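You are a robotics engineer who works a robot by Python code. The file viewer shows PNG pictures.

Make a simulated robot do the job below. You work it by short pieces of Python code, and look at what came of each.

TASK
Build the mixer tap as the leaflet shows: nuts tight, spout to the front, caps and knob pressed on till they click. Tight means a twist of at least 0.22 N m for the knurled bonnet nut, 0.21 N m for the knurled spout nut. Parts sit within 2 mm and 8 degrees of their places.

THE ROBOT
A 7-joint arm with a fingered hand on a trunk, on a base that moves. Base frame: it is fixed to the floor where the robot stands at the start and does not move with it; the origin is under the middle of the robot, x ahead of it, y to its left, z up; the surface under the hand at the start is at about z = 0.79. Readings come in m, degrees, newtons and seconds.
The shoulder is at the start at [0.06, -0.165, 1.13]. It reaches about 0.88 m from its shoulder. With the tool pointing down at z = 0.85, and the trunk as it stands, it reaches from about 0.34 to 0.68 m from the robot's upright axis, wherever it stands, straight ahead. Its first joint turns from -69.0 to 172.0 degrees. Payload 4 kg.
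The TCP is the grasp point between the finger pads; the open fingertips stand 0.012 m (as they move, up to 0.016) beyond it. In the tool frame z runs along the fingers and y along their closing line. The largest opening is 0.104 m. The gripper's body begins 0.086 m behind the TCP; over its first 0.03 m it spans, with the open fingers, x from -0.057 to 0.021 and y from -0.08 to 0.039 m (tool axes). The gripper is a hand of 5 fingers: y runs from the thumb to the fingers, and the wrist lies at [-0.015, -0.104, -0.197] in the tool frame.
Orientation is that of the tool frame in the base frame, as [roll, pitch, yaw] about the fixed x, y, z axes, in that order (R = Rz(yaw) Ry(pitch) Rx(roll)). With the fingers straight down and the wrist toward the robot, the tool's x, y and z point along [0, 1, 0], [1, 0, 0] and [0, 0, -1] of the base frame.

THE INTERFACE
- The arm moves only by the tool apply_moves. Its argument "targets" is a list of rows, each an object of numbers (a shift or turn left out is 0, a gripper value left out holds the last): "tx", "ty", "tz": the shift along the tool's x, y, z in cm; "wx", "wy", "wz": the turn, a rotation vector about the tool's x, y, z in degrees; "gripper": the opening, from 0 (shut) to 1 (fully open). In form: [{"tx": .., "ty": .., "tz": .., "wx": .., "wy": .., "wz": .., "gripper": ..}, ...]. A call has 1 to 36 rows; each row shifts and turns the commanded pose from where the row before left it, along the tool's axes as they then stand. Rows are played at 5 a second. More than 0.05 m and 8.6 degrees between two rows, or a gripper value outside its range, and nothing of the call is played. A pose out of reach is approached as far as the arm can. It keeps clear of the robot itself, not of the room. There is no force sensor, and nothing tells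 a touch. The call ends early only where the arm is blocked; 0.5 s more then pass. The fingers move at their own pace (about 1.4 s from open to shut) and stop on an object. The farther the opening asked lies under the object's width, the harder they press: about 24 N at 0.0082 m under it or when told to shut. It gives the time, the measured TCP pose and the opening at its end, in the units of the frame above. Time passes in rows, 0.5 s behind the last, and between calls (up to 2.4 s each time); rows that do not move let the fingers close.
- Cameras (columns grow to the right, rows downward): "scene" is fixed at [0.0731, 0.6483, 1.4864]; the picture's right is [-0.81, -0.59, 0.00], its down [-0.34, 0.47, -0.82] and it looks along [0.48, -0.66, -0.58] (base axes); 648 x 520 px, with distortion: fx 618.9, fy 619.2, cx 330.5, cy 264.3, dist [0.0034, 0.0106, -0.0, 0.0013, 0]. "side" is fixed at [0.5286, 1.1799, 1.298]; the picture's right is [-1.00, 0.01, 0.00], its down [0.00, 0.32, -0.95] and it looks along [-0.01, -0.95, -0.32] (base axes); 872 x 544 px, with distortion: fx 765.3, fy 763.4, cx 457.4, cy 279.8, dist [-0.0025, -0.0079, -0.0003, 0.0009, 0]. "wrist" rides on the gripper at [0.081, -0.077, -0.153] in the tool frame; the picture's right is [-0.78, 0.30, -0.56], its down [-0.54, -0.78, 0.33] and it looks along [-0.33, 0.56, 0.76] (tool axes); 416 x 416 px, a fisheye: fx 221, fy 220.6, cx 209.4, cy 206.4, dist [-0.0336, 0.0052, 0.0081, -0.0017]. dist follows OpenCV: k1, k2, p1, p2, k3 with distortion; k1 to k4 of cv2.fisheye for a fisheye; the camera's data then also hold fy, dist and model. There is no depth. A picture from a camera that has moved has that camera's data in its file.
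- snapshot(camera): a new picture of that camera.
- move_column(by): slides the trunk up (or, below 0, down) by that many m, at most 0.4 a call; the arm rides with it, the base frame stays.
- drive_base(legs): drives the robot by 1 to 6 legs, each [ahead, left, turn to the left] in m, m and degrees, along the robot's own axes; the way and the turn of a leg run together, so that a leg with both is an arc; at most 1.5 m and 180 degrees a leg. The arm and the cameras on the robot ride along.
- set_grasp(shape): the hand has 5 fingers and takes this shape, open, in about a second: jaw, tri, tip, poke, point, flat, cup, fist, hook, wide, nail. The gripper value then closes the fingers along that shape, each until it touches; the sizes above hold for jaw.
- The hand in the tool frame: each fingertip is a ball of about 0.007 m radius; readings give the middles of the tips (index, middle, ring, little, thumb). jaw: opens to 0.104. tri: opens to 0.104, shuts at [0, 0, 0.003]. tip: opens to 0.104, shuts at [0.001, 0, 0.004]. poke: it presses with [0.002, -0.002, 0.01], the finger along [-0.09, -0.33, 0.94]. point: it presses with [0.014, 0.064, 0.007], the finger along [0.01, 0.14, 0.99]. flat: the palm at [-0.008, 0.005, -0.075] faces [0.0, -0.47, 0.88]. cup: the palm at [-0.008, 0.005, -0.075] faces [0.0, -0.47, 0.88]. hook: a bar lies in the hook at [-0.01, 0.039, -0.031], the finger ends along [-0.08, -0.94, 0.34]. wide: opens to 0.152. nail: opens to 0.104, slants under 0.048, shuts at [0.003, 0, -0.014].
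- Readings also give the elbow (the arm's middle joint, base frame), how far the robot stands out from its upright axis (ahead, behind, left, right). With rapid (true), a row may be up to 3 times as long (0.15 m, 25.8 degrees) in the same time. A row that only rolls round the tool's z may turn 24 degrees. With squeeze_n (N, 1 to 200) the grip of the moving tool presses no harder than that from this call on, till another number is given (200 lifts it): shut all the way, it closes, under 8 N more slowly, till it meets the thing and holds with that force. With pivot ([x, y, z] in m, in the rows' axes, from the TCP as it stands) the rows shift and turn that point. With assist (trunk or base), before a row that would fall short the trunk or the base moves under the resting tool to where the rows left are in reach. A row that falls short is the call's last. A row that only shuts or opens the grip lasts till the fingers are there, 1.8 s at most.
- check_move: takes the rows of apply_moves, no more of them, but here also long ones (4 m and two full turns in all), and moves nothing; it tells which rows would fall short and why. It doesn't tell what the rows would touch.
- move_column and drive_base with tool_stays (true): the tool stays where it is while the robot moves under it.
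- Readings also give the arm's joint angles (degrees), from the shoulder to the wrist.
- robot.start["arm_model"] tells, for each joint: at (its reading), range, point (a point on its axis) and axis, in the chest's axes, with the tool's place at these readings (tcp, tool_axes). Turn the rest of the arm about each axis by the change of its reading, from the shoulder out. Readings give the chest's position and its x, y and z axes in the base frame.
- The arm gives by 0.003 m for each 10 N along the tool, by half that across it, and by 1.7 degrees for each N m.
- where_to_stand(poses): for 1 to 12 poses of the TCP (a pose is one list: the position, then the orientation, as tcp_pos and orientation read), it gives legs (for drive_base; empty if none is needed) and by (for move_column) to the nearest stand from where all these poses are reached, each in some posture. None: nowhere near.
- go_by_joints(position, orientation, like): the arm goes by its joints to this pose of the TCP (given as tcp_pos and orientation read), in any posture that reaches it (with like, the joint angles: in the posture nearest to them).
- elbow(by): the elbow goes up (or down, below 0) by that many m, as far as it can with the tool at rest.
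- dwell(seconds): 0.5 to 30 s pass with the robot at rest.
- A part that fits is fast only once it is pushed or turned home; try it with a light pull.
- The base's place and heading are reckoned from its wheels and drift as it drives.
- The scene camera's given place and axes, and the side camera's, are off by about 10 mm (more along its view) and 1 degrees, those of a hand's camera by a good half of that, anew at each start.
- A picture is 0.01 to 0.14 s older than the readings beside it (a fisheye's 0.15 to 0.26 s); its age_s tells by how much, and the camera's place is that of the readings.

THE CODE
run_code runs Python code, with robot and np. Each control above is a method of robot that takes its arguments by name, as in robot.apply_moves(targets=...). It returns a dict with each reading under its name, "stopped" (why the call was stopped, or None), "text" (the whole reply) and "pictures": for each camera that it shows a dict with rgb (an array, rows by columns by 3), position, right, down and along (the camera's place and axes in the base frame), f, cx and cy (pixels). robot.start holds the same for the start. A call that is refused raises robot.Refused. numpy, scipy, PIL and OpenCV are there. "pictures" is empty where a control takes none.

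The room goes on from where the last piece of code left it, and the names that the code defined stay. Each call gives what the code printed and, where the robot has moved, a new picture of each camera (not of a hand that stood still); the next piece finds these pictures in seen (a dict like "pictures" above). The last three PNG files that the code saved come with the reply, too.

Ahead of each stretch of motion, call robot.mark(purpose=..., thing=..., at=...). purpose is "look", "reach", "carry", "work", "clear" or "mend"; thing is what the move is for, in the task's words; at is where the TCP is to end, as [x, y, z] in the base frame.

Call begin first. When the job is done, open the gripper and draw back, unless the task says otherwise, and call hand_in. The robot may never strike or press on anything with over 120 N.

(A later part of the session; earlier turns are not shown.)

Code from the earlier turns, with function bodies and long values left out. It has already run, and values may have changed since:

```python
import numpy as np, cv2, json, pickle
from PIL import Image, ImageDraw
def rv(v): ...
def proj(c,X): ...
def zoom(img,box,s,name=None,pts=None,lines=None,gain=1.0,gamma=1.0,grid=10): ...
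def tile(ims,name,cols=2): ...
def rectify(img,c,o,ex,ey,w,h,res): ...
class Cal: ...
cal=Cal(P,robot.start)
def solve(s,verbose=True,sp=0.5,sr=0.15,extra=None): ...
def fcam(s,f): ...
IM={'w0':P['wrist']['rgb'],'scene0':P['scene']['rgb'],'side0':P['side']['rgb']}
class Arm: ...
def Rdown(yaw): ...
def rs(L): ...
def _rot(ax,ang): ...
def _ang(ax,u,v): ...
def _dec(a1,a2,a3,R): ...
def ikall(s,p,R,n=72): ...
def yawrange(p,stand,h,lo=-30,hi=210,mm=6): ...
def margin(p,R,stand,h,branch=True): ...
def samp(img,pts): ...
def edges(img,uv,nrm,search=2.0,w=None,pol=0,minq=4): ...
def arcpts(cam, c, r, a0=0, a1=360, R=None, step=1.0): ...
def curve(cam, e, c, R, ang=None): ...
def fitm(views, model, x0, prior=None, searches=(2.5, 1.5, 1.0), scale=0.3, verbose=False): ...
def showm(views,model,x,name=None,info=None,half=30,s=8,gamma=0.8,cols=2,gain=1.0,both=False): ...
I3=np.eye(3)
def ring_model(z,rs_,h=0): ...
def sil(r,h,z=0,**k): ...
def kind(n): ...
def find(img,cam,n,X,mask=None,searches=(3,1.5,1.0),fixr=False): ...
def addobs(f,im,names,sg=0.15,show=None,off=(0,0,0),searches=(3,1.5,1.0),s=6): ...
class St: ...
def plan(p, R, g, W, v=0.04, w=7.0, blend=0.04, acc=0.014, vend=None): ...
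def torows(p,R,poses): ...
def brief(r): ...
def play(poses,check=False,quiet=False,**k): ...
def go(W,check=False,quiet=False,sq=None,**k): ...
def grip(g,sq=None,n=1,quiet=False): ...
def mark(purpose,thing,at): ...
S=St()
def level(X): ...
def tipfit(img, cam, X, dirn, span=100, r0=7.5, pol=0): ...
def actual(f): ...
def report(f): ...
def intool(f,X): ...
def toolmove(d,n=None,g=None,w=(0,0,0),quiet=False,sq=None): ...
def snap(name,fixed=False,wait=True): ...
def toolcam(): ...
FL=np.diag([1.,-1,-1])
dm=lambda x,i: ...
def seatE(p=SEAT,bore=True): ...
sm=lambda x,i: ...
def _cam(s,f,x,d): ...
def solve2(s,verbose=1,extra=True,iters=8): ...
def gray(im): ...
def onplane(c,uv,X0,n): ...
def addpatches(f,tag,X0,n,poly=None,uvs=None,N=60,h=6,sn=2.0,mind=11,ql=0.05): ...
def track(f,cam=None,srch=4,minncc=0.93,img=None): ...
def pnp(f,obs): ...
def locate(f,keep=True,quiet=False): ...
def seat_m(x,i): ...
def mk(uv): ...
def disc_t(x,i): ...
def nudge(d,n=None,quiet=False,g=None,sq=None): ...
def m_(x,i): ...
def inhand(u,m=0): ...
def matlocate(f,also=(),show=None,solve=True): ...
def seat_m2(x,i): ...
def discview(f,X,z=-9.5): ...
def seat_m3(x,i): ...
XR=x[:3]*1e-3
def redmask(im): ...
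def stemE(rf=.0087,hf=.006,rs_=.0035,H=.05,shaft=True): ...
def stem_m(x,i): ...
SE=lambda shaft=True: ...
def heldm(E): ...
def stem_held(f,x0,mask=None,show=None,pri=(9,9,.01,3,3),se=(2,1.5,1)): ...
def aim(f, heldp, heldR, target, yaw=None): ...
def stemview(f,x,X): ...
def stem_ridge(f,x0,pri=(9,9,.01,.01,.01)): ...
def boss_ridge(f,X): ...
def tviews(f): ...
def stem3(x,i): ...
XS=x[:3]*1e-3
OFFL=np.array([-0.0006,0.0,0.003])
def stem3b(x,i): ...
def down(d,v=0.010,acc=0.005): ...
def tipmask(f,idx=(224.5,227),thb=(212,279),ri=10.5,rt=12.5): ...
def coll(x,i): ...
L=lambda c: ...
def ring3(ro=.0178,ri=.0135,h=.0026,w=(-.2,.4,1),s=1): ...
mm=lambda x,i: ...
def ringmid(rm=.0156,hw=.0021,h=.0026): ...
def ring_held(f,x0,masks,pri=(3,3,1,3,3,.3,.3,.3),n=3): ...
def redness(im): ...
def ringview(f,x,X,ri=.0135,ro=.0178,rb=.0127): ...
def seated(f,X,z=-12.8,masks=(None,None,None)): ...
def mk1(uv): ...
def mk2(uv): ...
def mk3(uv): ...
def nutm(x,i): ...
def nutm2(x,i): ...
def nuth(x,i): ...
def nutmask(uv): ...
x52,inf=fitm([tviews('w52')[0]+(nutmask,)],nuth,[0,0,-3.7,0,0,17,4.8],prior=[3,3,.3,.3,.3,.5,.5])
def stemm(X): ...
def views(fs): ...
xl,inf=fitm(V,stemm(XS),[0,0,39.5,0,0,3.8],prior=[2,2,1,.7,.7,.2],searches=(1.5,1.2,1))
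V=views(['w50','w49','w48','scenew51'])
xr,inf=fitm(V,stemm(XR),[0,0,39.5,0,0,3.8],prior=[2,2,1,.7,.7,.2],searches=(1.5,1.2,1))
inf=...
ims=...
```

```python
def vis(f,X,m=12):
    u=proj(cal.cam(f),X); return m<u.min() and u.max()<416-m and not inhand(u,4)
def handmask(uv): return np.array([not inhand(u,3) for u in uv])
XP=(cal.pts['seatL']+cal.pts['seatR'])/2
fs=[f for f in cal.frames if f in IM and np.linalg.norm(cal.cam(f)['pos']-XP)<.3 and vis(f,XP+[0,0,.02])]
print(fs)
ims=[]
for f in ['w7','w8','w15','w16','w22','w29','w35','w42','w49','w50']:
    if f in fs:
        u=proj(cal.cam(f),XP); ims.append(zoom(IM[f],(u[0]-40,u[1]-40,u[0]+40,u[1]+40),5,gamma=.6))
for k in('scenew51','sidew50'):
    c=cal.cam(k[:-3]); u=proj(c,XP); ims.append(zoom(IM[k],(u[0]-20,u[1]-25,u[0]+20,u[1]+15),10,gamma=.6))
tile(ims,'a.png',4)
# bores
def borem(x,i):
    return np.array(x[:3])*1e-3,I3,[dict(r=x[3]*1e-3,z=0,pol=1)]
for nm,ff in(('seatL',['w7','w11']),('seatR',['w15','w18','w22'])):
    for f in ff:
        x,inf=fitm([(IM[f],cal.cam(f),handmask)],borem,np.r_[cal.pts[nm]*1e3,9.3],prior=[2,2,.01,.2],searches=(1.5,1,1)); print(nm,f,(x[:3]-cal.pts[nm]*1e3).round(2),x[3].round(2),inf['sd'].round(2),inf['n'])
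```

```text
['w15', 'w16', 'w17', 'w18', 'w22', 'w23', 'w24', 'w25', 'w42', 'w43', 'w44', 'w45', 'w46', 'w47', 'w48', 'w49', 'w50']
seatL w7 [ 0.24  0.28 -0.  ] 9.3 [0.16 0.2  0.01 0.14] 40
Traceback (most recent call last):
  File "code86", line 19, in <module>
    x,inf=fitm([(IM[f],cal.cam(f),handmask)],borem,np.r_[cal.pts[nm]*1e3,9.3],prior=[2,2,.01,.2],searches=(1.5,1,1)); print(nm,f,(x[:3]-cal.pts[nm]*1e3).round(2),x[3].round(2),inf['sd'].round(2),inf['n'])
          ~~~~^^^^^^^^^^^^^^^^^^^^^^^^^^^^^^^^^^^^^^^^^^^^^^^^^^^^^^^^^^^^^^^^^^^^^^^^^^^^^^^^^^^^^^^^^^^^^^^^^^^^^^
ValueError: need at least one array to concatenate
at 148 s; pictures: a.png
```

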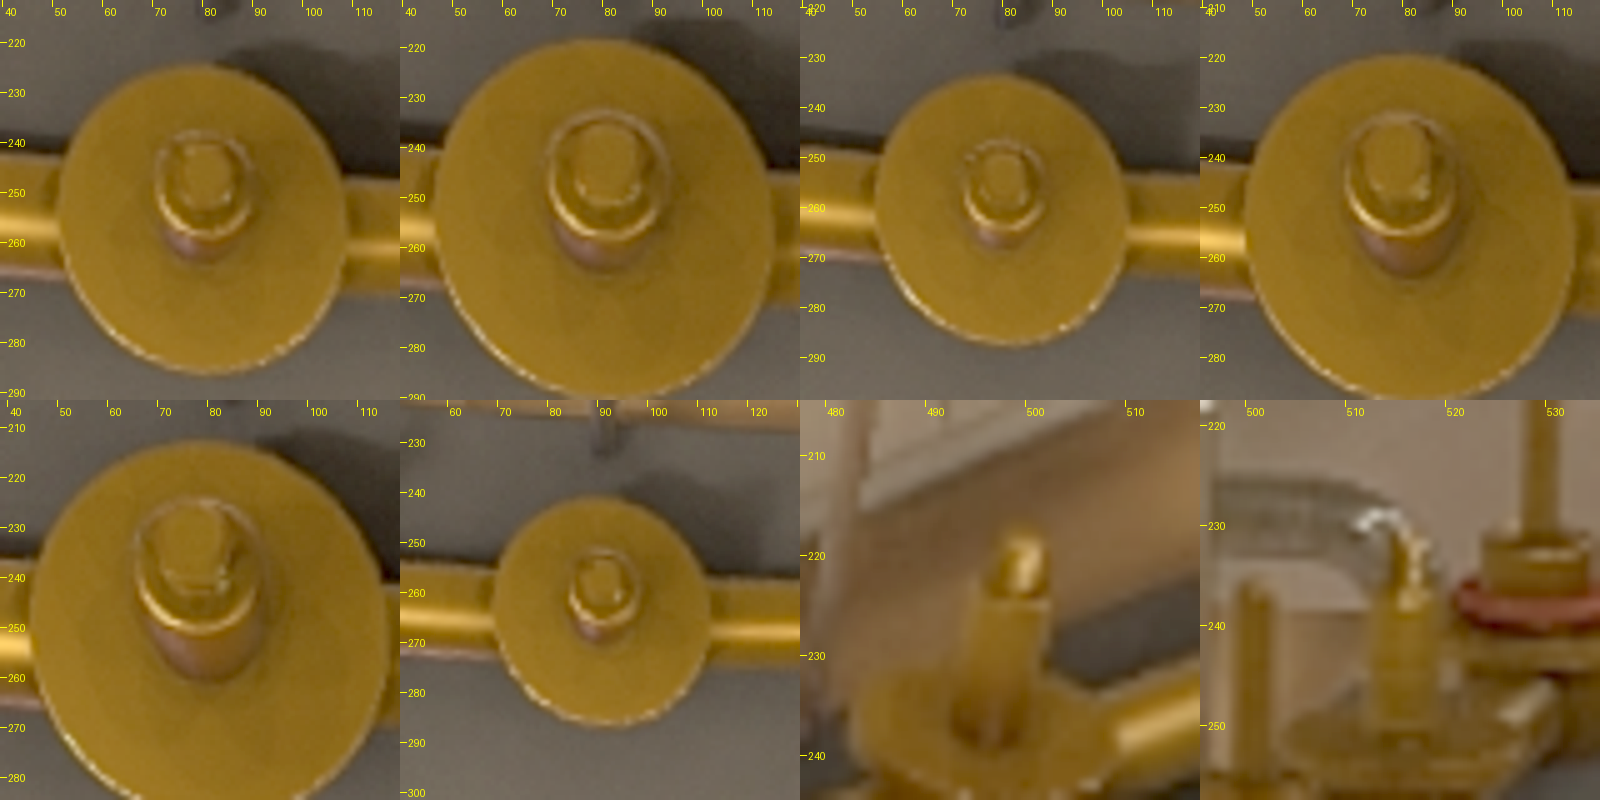

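```python
for nm,ff in(('seatL',['w7','w11']),('seatR',['w15','w18'])):
    for f in ff:
        x,inf=fitm([(IM[f],cal.cam(f))],borem,np.r_[cal.pts[nm]*1e3,9.3],prior=[2,2,.01,.2],searches=(1.5,1,1)); print(nm,f,(x[:3]-cal.pts[nm]*1e3).round(2),x[3].round(2),inf['sd'].round(2),inf['n'])
def flm(x,i): return np.array(x[:3])*1e-3,I3,[dict(r=x[3]*1e-3,z=0,a=(0,360),pol=-1,w=(1,.6,-.2))]
V=views(['w15','w16','w22','w42','w49','w50','scenew51'])
xp,inf=fitm(V,flm,np.r_[XP[:2]*1e3,832.3,26],prior=[3,3,2,1]); print('post flange',xp.round(2),inf['sd'].round(2),inf['rms'],inf['per'],XP)
ims=showm(V[:2]+V[5:],flm,xp,half=40,s=5,gamma=.6)
def flm2(x,i): return np.array(x[:3])*1e-3,I3,[dict(r=x[3]*1e-3,z=0,a=(0,360),pol=-1,w=(1,.3,-.8))]
def greyout(f,X):
    # keep only outline points that have the grey plate just outside
    im=IM[f].astype(float); u0=proj(cal.cam(f),X)
    def m(uv):
        d=uv-u0; d/=np.linalg.norm(d,axis=1)[:,None]; q=samp(IM[f],(uv+3.5*d)[:,None,:])[:,0]; q2=samp(IM[f],(uv-2.5*d)[:,None,:])[:,0]
        return (q[:,2]>.6*q[:,0])&(q[:,0]<70)&(q2[:,2]<.35*q2[:,0])
    return m
for nm,ff in(('seatL',['w7','w11','w29','w35','w38','w50']),('seatR',['w15','w18','w22','w42','w49','w50'])):
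    X=cal.pts[nm]+[0,0,-.017]; V=[(IM[f],cal.cam(f),greyout(f,X)) for f in ff]
    x,inf=fitm(V,flm2,np.r_[X[:2]*1e3,xp[2],xp[3]],prior=[3,3,.05,.05]); print(nm,x.round(2),(x[:2]-X[:2]*1e3).round(2),inf['sd'].round(2),inf['rms'],inf['per'])
    ims+=showm(V[:1]+V[3:],flm2,x,half=40,s=5,gamma=.6)
tile(ims,'a.png',4)
```

```text
seatL w7 [-0.12 -0.13  0.  ] 9.55 [0.15 0.18 0.01 0.12] 62
seatL w11 [-0.03 -0.16  0.  ] 9.39 [0.1  0.11 0.01 0.08] 74
seatR w15 [-0.04 -0.05  0.  ] 9.44 [0.12 0.15 0.01 0.09] 61
seatR w18 [ 0.31 -0.01 -0.  ] 9.23 [0.1  0.11 0.01 0.07] 68
post flange [ 397.87 -382.69  831.21   26.19] [0.04 0.02 0.26 0.04] 0.16404046142834733 [(0, 0, 180, 0.02), (1, 0, 216, -0.01), (2, 0, 157, -0.01), (3, 0, 208, -0.0), (4, 0, 227, 0.02), (5, 0, 132, 0.02), (6, 0, 44, 0.28)] [ 0.3974 -0.3826  0.8493]
seatL [ 435.38 -289.92  831.22   26.3 ] [ 0.2  -0.04] [0.04 0.07 0.07 0.03] 0.29399816907741716 [(0, 0, 109, 0.08), (1, 0, 87, 0.14), (2, 0, 108, 0.0), (3, 0, 113, -0.04), (4, 0, 85, 0.13), (5, 0, 49, -0.19)]
seatR [ 360.15 -475.5   831.21   26.24] [ 0.43 -0.23] [0.05 0.08 0.07 0.04] 0.22390806066804012 [(0, 0, 92, -0.03), (1, 0, 59, -0.05), (2, 0, 87, 0.03), (3, 0, 68, -0.06), (4, 0, 74, 0.11), (5, 0, 80, 0.02)]
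at 148 s; pictures: a.png
```

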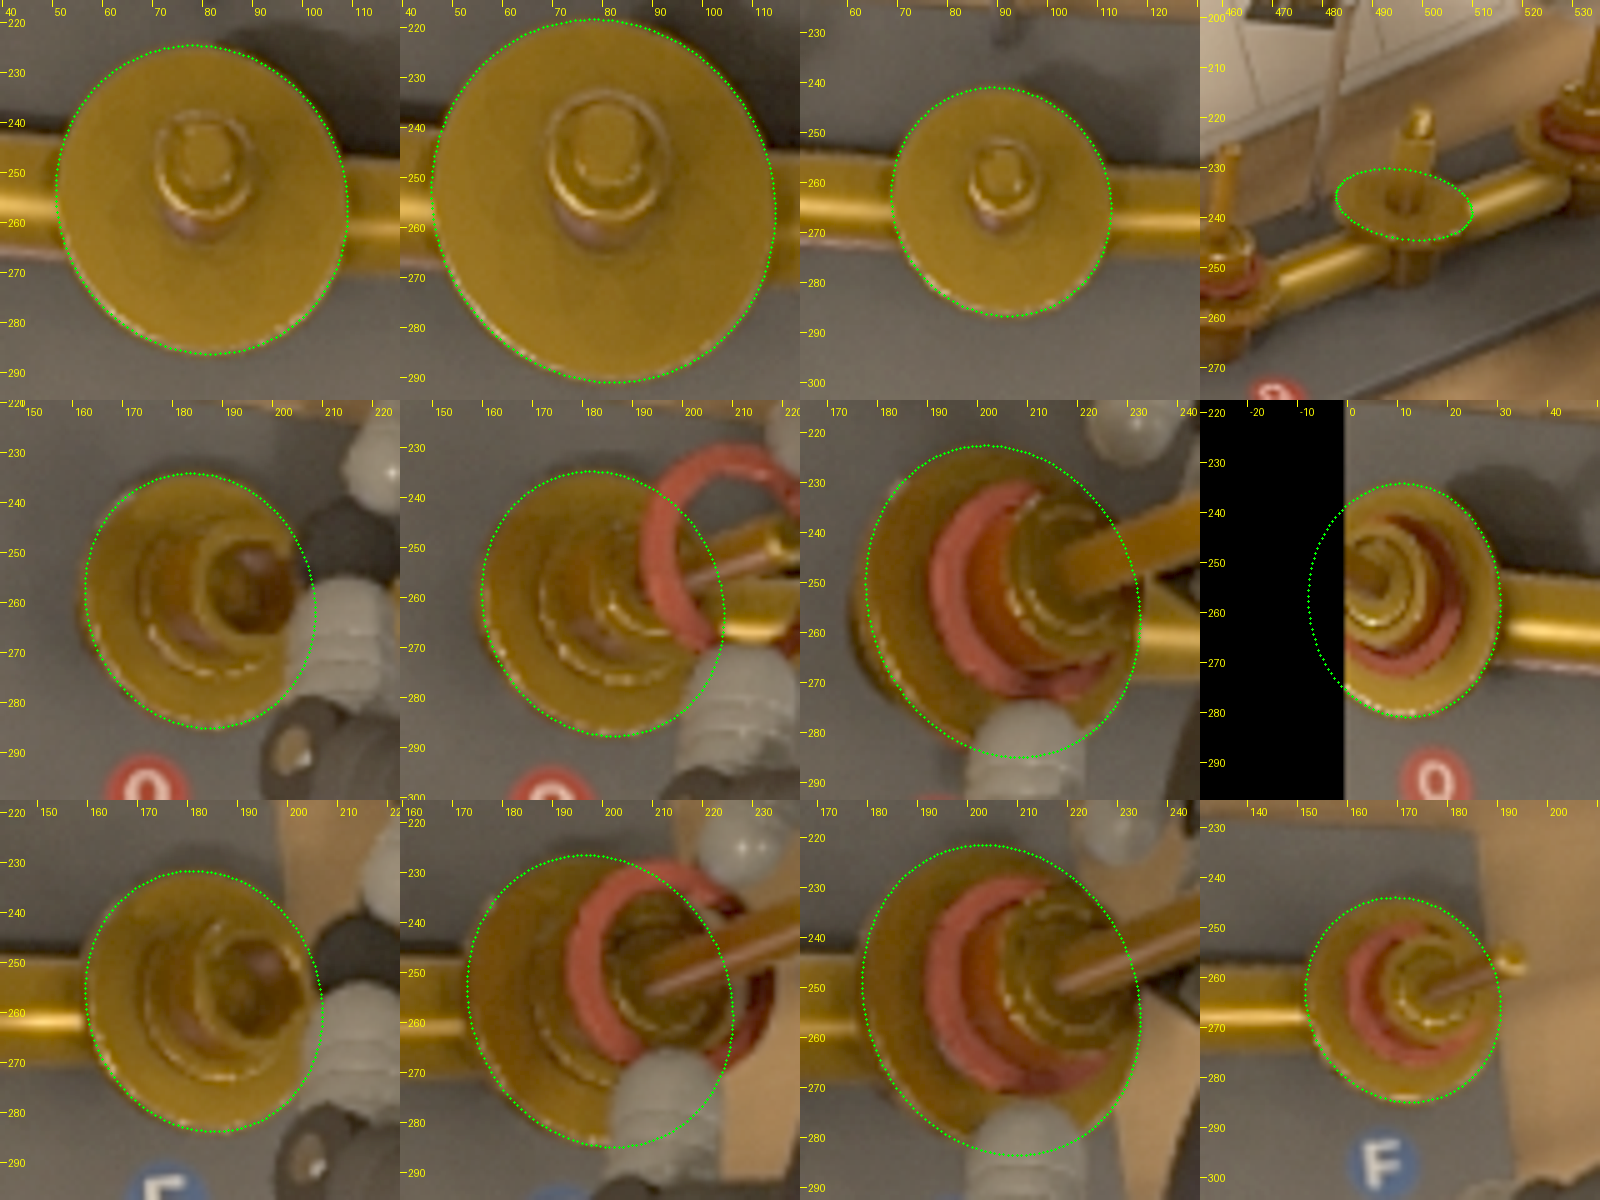

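```python
XS=np.array([.43535,-.28995,.8493]); XR=np.array([.3601,-.47545,.8493]); XP=np.array([.3978,-.3827,.8312])
mark('carry','bonnet nut',[XS[0],XS[1],.852])
RL=Rdown(72); hn=np.array([-.4,-.8,-3.7])*1e-3
tgt=np.array([XS[0]+.0003,XS[1]+.0003,.9005])-RL@hn-OFFL
W=[(S.p+[0,0,.045],),(S.p+[0.005,-.04,.112],Rdown(2)),(tgt+[0,0.0,.032],RL),(tgt,)]
go(W,blend=.028,vend=.6)
snap('w53',True); locate('w53'); report('w53'); print(S.r['fingertips'])
Image.fromarray(IM['w53']).resize((832,832),Image.BICUBIC).save('b.png')
tile(showm(tviews('w53'),nuth,x52,half=32,s=8,gamma=.6,both=True),'a.png',2)
```

```text
20 rows t 152.1 tcp [0.4371, -0.2908, 0.8957] [179.9, 0.0, 71.8] err [-0.  -1.3  1.9] [-0.  -0.1 -0.2] w 0.0264 q [121.5, 105.1, -122.1, 118.2, -119.7, 62.1, -141.7] chest 1.1327 stop None turn [330.0, -20.0] []
w53 cam-derived minus cmd [-0.13 -0.3   3.25] [ 0.03  0.11 -0.15]  reading minus cmd [ 0.07 -1.18  2.3 ] [-0.06 -0.19 -0.2 ]
w53 marks 68 rms 0.041 dp [-0.15 -0.19  0.29  0.06 -0.01  0.01]
w53 act [ 0.437  -0.2905  0.8969] | act-cam [-0.  -0.6 -0.2] [ 0.06 -0.01  0.01] | act-read [-0.2  0.2  0.8] [0.15 0.3  0.06] | act-cmd [-0.2 -0.9  3.1] [ 0.09  0.11 -0.14]
[[0.009, 0.0189, 0.0034], [-0.0089, 0.0195, 0.0045], [-0.0251, -0.0047, -0.0655], [-0.0366, -0.006, -0.0714], [0.0002, -0.0231, 0.0026]]
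at 153 s; pictures: scene, wrist, side, b.png, a.png
```

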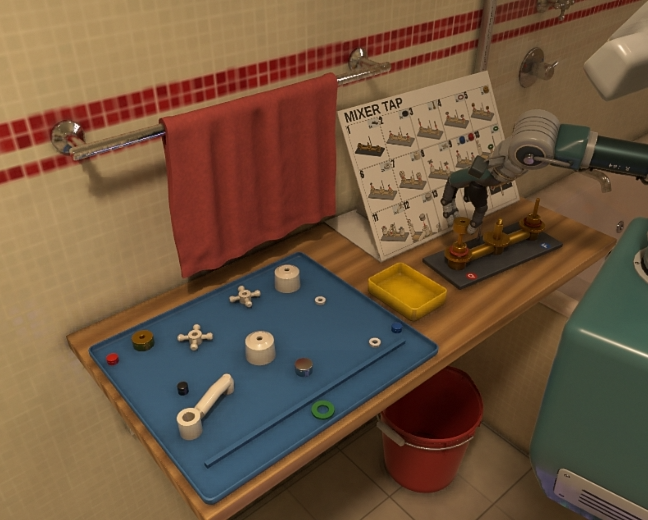

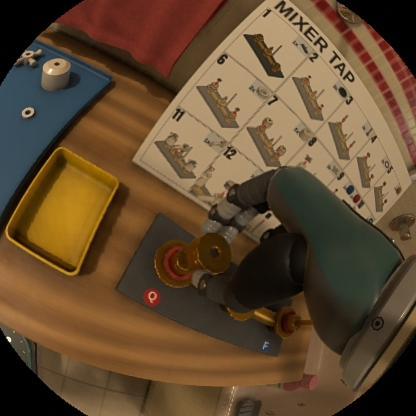

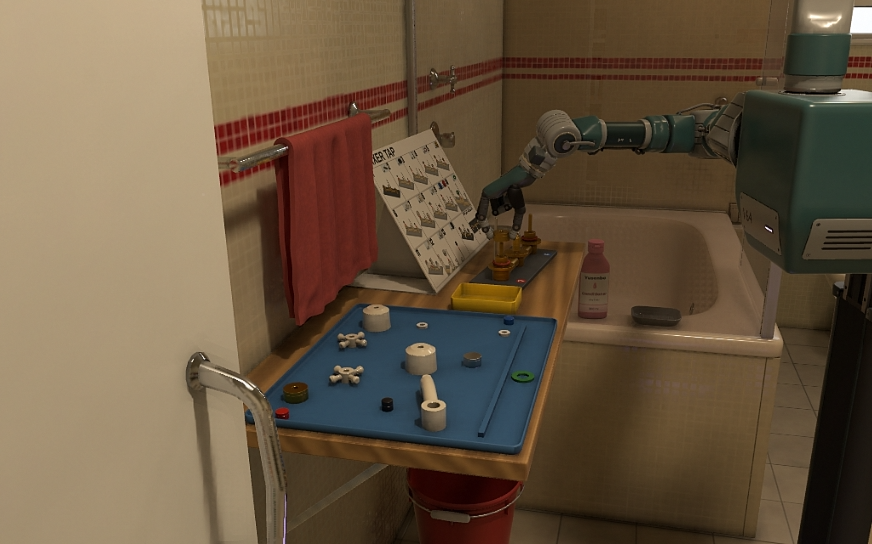

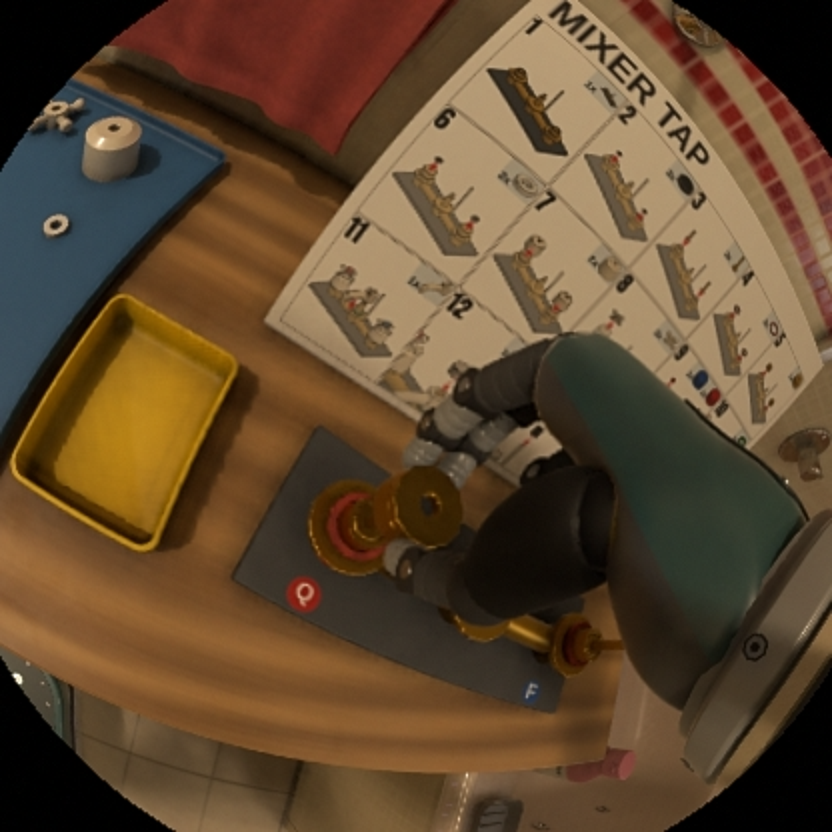

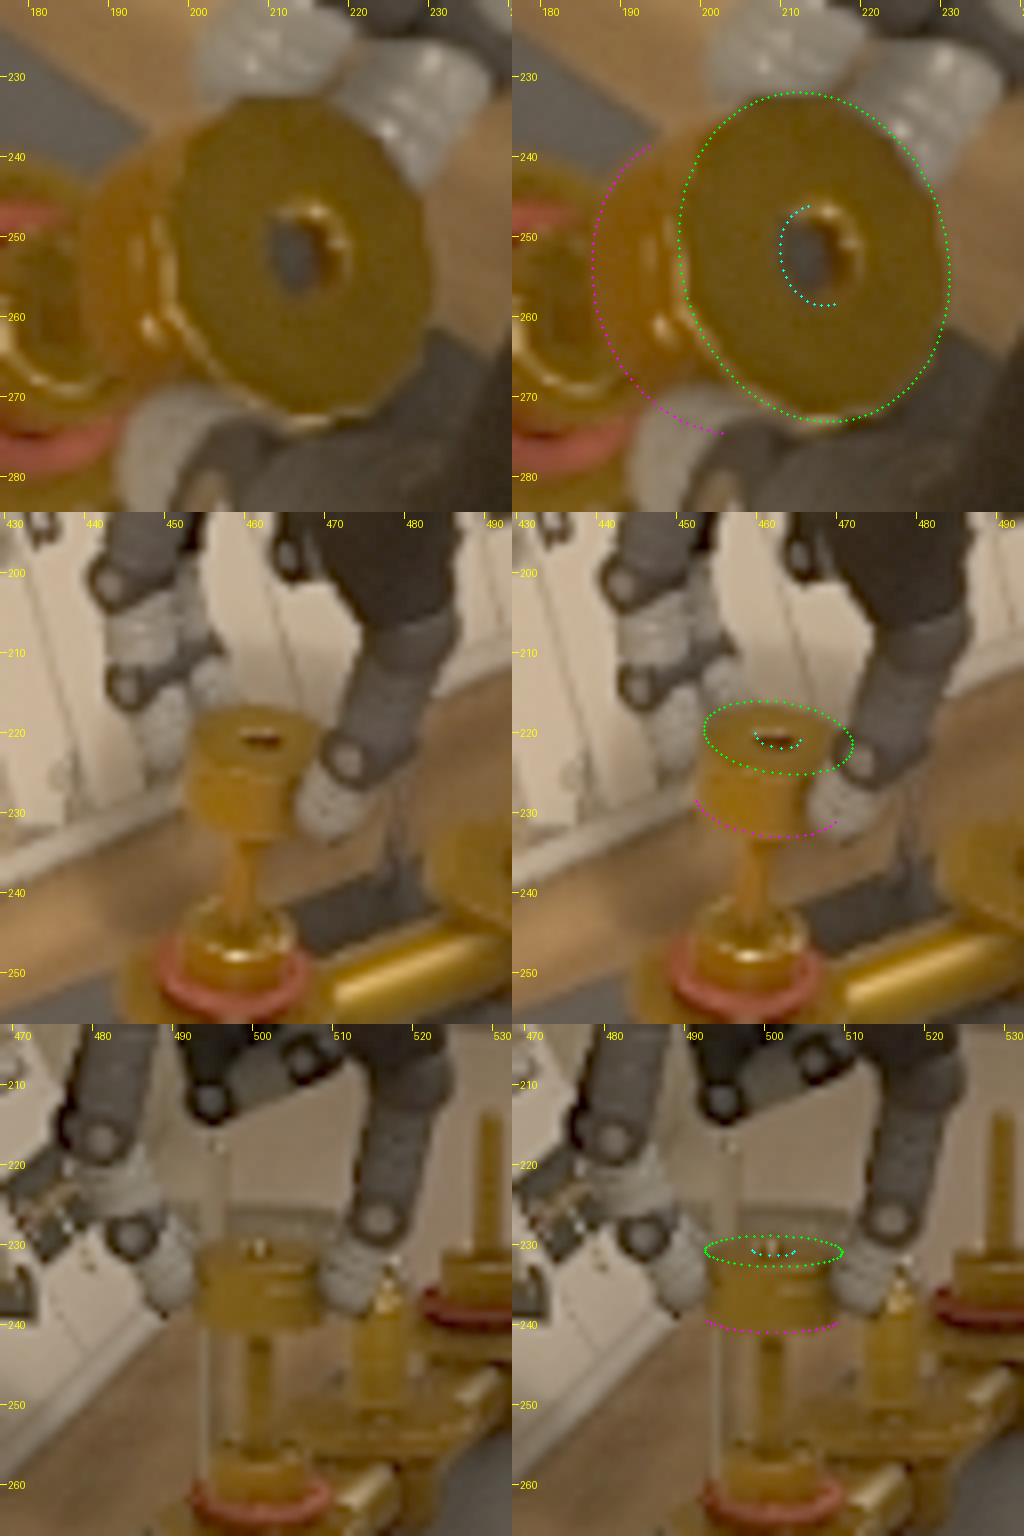

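```python
def nuth2(x,i):
    c=np.array(x[:3])*1e-3; R=rv([x[3],x[4],0])@FL
    return c,R,[dict(r=x[5]*1e-3,z=0,a=(80,280)),dict(r=x[5]*1e-3,z=0,a=(-10,80),pol=2),dict(r=x[6]*1e-3,z=0,a=(-90,90)),dict(r=x[6]*1e-3,z=0,a=(120,240),pol=2),dict(r=x[5]*1e-3,z=-.0167,a=(-70,70))]
x53,inf=fitm(tviews('w53')[:1],nuth2,[-.3,-.8,-3.7,0,0,17,4.8],prior=[3,3,.2,.3,.3,.5,.5],searches=(1.5,1,1)); print(x53.round(2),inf['sd'].round(2),inf['rms'],inf['per'])
def topview(f,X,R=I3,w=.05,res=.0001,circles=(),gamma=.6):
    c=cal.cam(f); n=int(w/res); im=rectify(IM[f],c,X+R@[w/2,w/2,0],R@[0,-1,0],R@[-1,0,0],w,w,res)
    im=Image.fromarray((255*(im/255.)**gamma).astype(np.uint8)); d=ImageDraw.Draw(im); d.text((2,2),f)
    for k,(cx,cy,r) in enumerate(circles):
        for a in np.radians(np.arange(0,360,10)):
            u,v=n/2-(cy+r*np.cos(a))*1e-3/res,n/2-(cx+r*np.sin(a))*1e-3/res; d.ellipse([u-1,v-1,u+1,v+1],fill=[(0,255,255),(0,255,0),(255,0,255),(255,255,0)][k%4])
    return im
pa,Ra=actual('w53'); Xn=pa+Ra@(x53[:3]*1e-3); print('nut-axis',(Xn-XS)*1e3)
pb,Rb=actual('w52')
tile([topview('w53',Xn,circles=[(0,0,4.6),(0,0,17.2),(0,0,16.4)],res=.00008),topview('w52',pb+Rb@(x53[:3]*1e-3),R=rv([0,0,-84]),circles=[(0,0,4.6),(0,0,17.2),(0,0,16.4)],res=.00008)],'a.png')
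```

```text
[-0.31 -1.17 -3.7   2.41  1.53 17.13  4.97] [0.18 0.15 0.27 0.59 0.63 0.08 0.13] 0.2728834823687017 [(0, 0, 74, -0.02), (0, 1, 33, -0.02), (0, 2, 15, -0.07), (0, 3, 12, 0.13), (0, 4, 41, 0.03)]
nut-axis [ 0.4022 -0.4379 51.2724]
at 153 s; pictures: a.png
```

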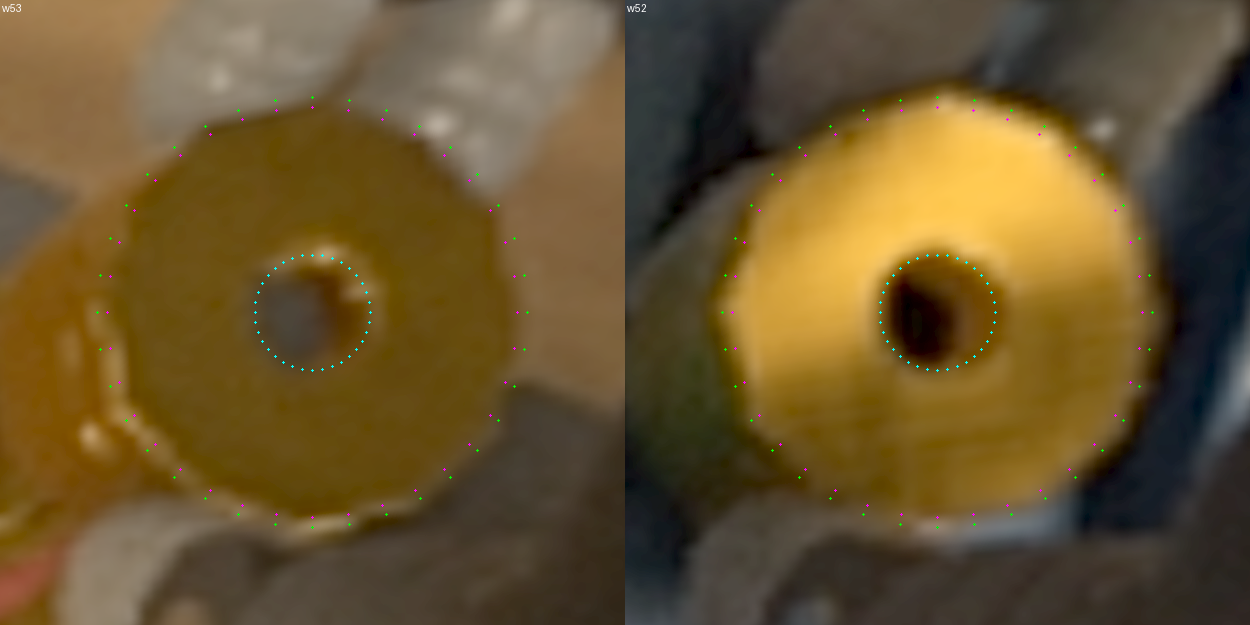

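```python
p=S.p.copy()
play([(p+[-.0003,.0008,-.001],S.R,0),(p+[-.0003,.0008,-.004],S.R,0),(p+[-.0003,.0008,-.007],S.R,0),(p+[-.0003,.0008,-.010],S.R,0),(p+[-.0003,.0008,-.012],S.R,0)])
snap('w54',True); locate('w54'); report('w54')
tile(showm(tviews('w54'),nuth,x53,half=32,s=8,gamma=.6,both=True),'a.png',2)
```

```text
5 rows t 154.0 tcp [0.4352, -0.2903, 0.8847] [-179.9, 0.1, 71.7] err [-1.6 -1.6  2.9] [-0.1  0.1 -0.3] w 0.0264 q [120.4, 105.0, -123.4, 118.0, -121.1, 60.1, -140.6] chest 1.1327 stop None turn [330.0, -20.0] []
w54 cam-derived minus cmd [ 0.24 -0.39  3.04] [ 0.13  0.15 -0.22]  reading minus cmd [-1.53 -1.28  3.1 ] [ 0.06 -0.13 -0.2 ]
w54 marks 80 rms 0.051 dp [ 0.68  0.15  0.48 -0.05 -0.02  0.03]
w54 act [ 0.4369 -0.2894  0.8853] | act-cam [-0.2 -0.3  0.5] [-0.05 -0.02  0.03] | act-read [1.6 0.6 0.4] [0.02 0.26 0.  ] | act-cmd [ 0.  -0.7  3.5] [ 0.08  0.13 -0.2 ]
at 155 s; pictures: scene, wrist, side, a.png
```

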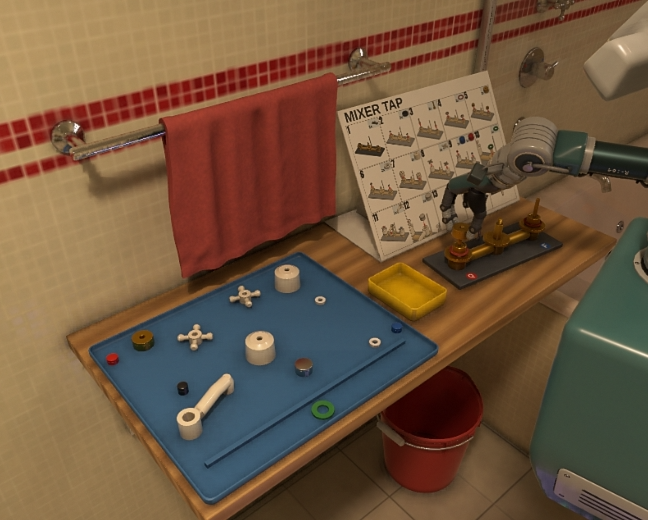

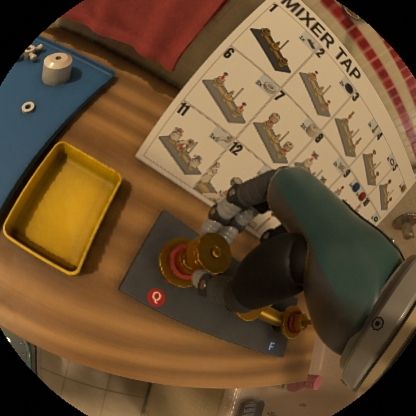

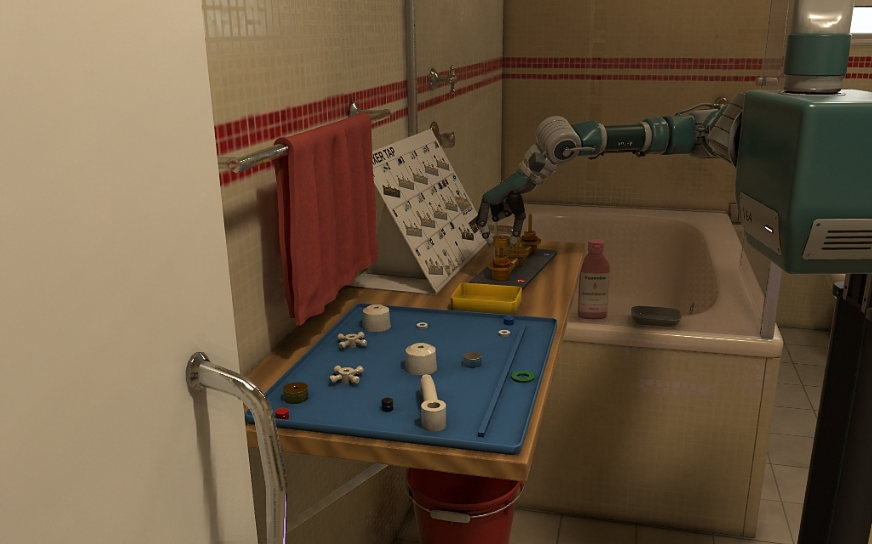

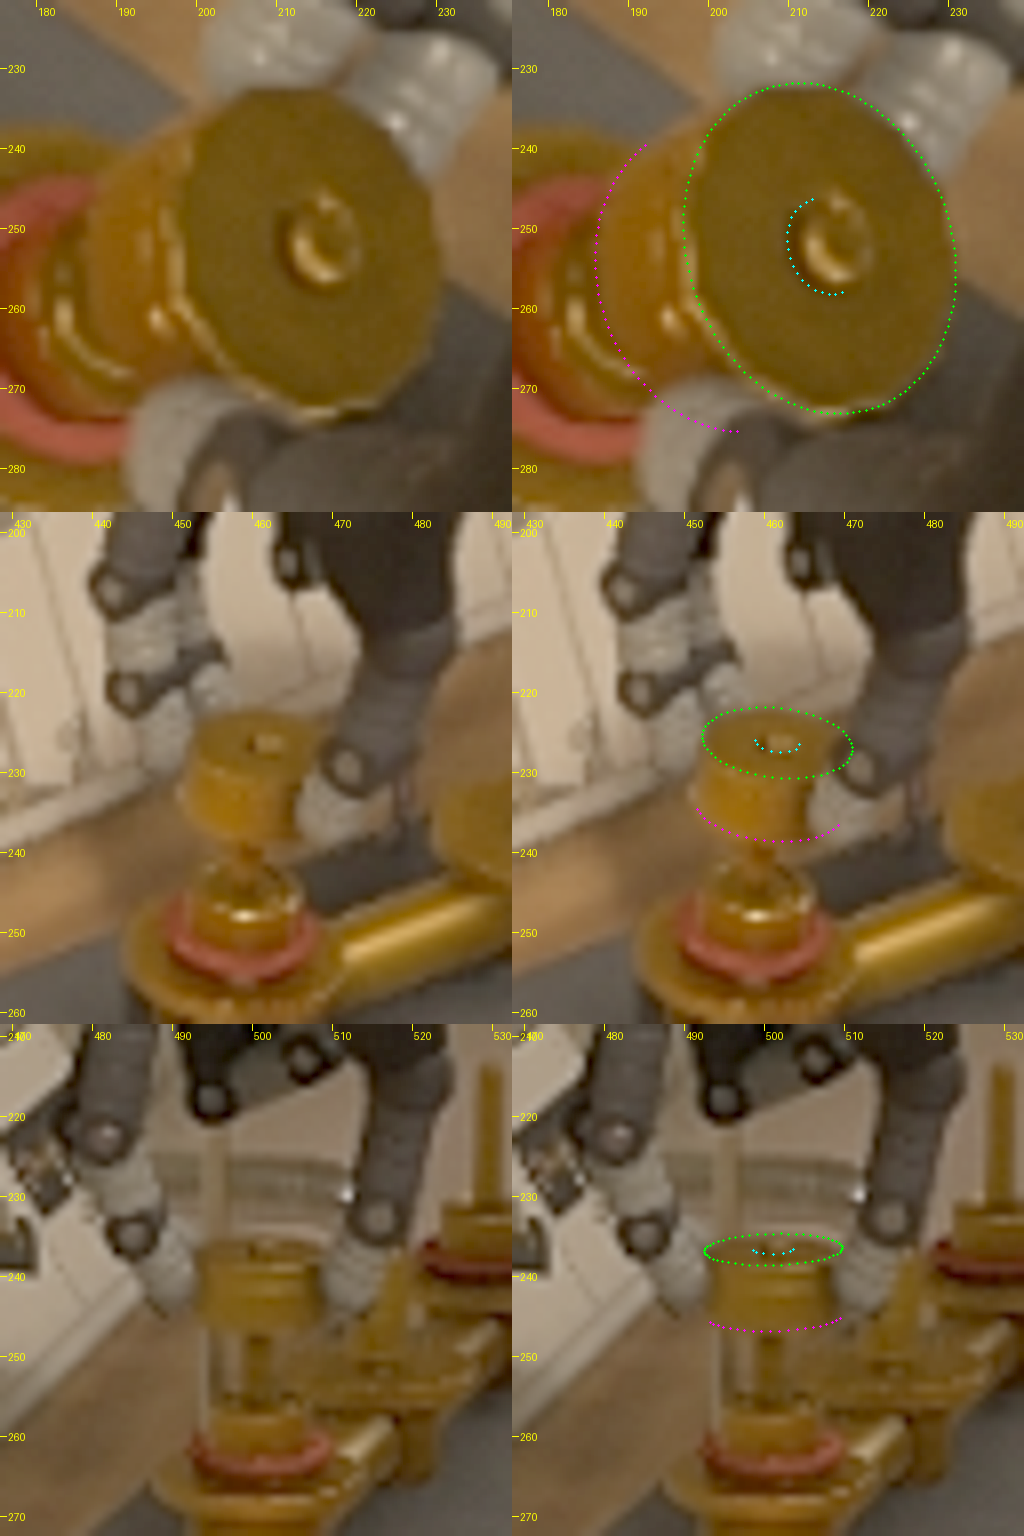

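```python
p=S.p.copy()
go([(p+[-.0004,-.0006,-.012],),(p+[-.0004,-.0006,-.0275],)],v=.007,acc=.004,vend=.4)
snap('w55',True); locate('w55'); report('w55')
def heldpos(f,x): pa,Ra=actual(f); return pa+Ra@(np.array(x[:3])*1e-3)
print((heldpos('w55',x53)-XS)*1e3)
tile(showm(tviews('w55'),nuth,x53,half=32,s=8,gamma=.6,both=True),'a.png',2)
```

```text
7 rows t 156.1 tcp [0.4358, -0.2909, 0.8587] [-180.0, -0.1, 71.7] err [-0.6 -1.6  4.4] [ 0.1 -0.  -0.3] w 0.0265 q [117.9, 104.4, -126.5, 117.0, -124.2, 55.1, -138.0] chest 1.1327 stop None turn [330.0, -20.0] []
w55 cam-derived minus cmd [ 0.27 -0.63  3.54] [ 0.08  0.14 -0.12]  reading minus cmd [-0.03 -0.68  1.4 ] [ 0.06  0.19 -0.3 ]
w55 marks 96 rms 0.048 dp [-0.02 -0.81  0.12  0.01  0.02 -0.06]
w55 act [ 0.4365 -0.2908  0.8569] | act-cam [-0.2 -0.8 -0.9] [ 0.01  0.02 -0.06] | act-read [ 0.1 -0.8  1.2] [ 0.03 -0.03  0.12] | act-cmd [ 0.1 -1.5  2.6] [ 0.1   0.16 -0.18]
[-0.0112 -0.7703 11.2937]
at 157 s; pictures: scene, wrist, side, a.png
```

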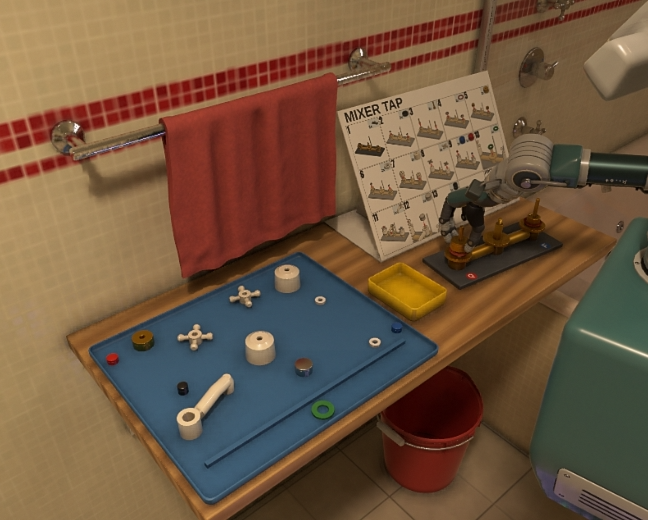

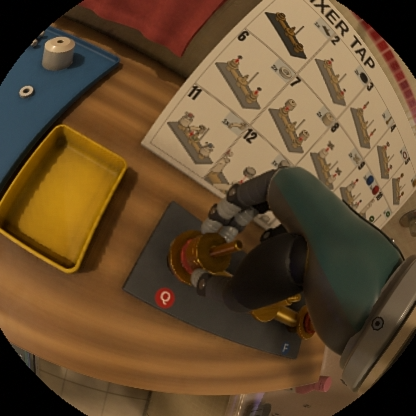

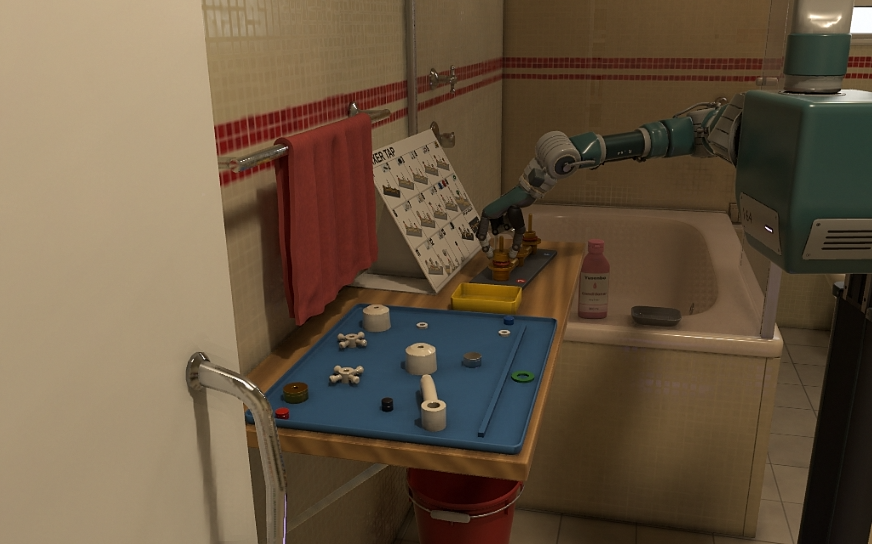

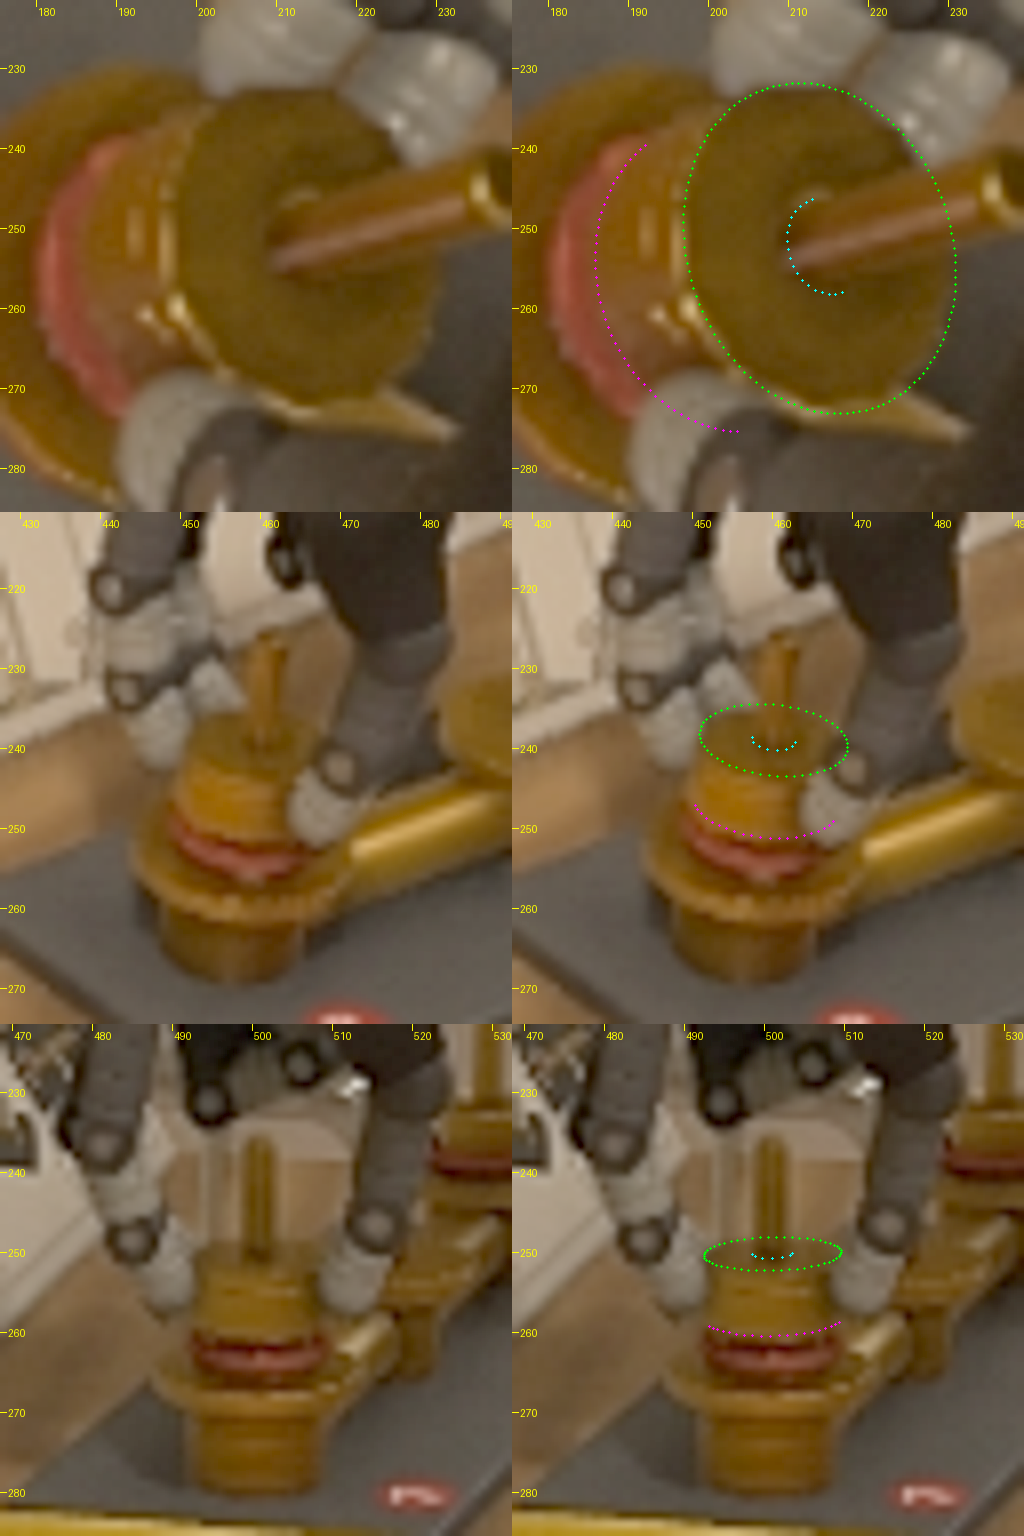

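```python
p=S.p.copy()
play([(p+[0,.0006,-.002],S.R,0),(p+[0,.0006,-.004],S.R,0),(p+[0,.0006,-.0052],S.R,0)])
snap('w56',True); locate('w56'); report('w56'); print((heldpos('w56',x53)-XS)*1e3, S.r['fingertips'])
tile(showm(tviews('w56'),nuth,x53,half=32,s=8,gamma=.6,both=True),'a.png',2)
```

```text
3 rows t 157.5 tcp [0.4362, -0.289, 0.8572] [179.8, 0.0, 71.6] err [-0.2 -0.3  8.1] [-0.1 -0.2 -0.4] w 0.0254 q [117.6, 104.1, -126.9, 116.9, -124.9, 54.4, -137.3] chest 1.1325 stop None turn [330.0, -20.0] []
w56 cam-derived minus cmd [1.25 0.03 7.12] [-0.07 -0.11 -0.15]  reading minus cmd [-0.23 -0.28  8.1 ] [-0.06 -0.19 -0.4 ]
w56 marks 95 rms 0.046 dp [ 0.1  -1.28 -1.    0.06 -0.06 -0.05]
w56 act [ 0.437  -0.2901  0.8557] | act-cam [-0.6 -1.4 -0.5] [ 0.06 -0.06 -0.05] | act-read [ 0.8 -1.1 -1.5] [0.05 0.02 0.2 ] | act-cmd [ 0.6 -1.4  6.6] [-0.01 -0.17 -0.2 ]
[ 0.4758 -0.1027 10.1025] [[0.009, 0.0189, 0.0034], [-0.0089, 0.0195, 0.0045], [-0.0251, -0.0042, -0.0651], [-0.0366, -0.006, -0.0714], [0.0012, -0.0229, 0.0032]]
at 158 s; pictures: scene, wrist, side, a.png
```

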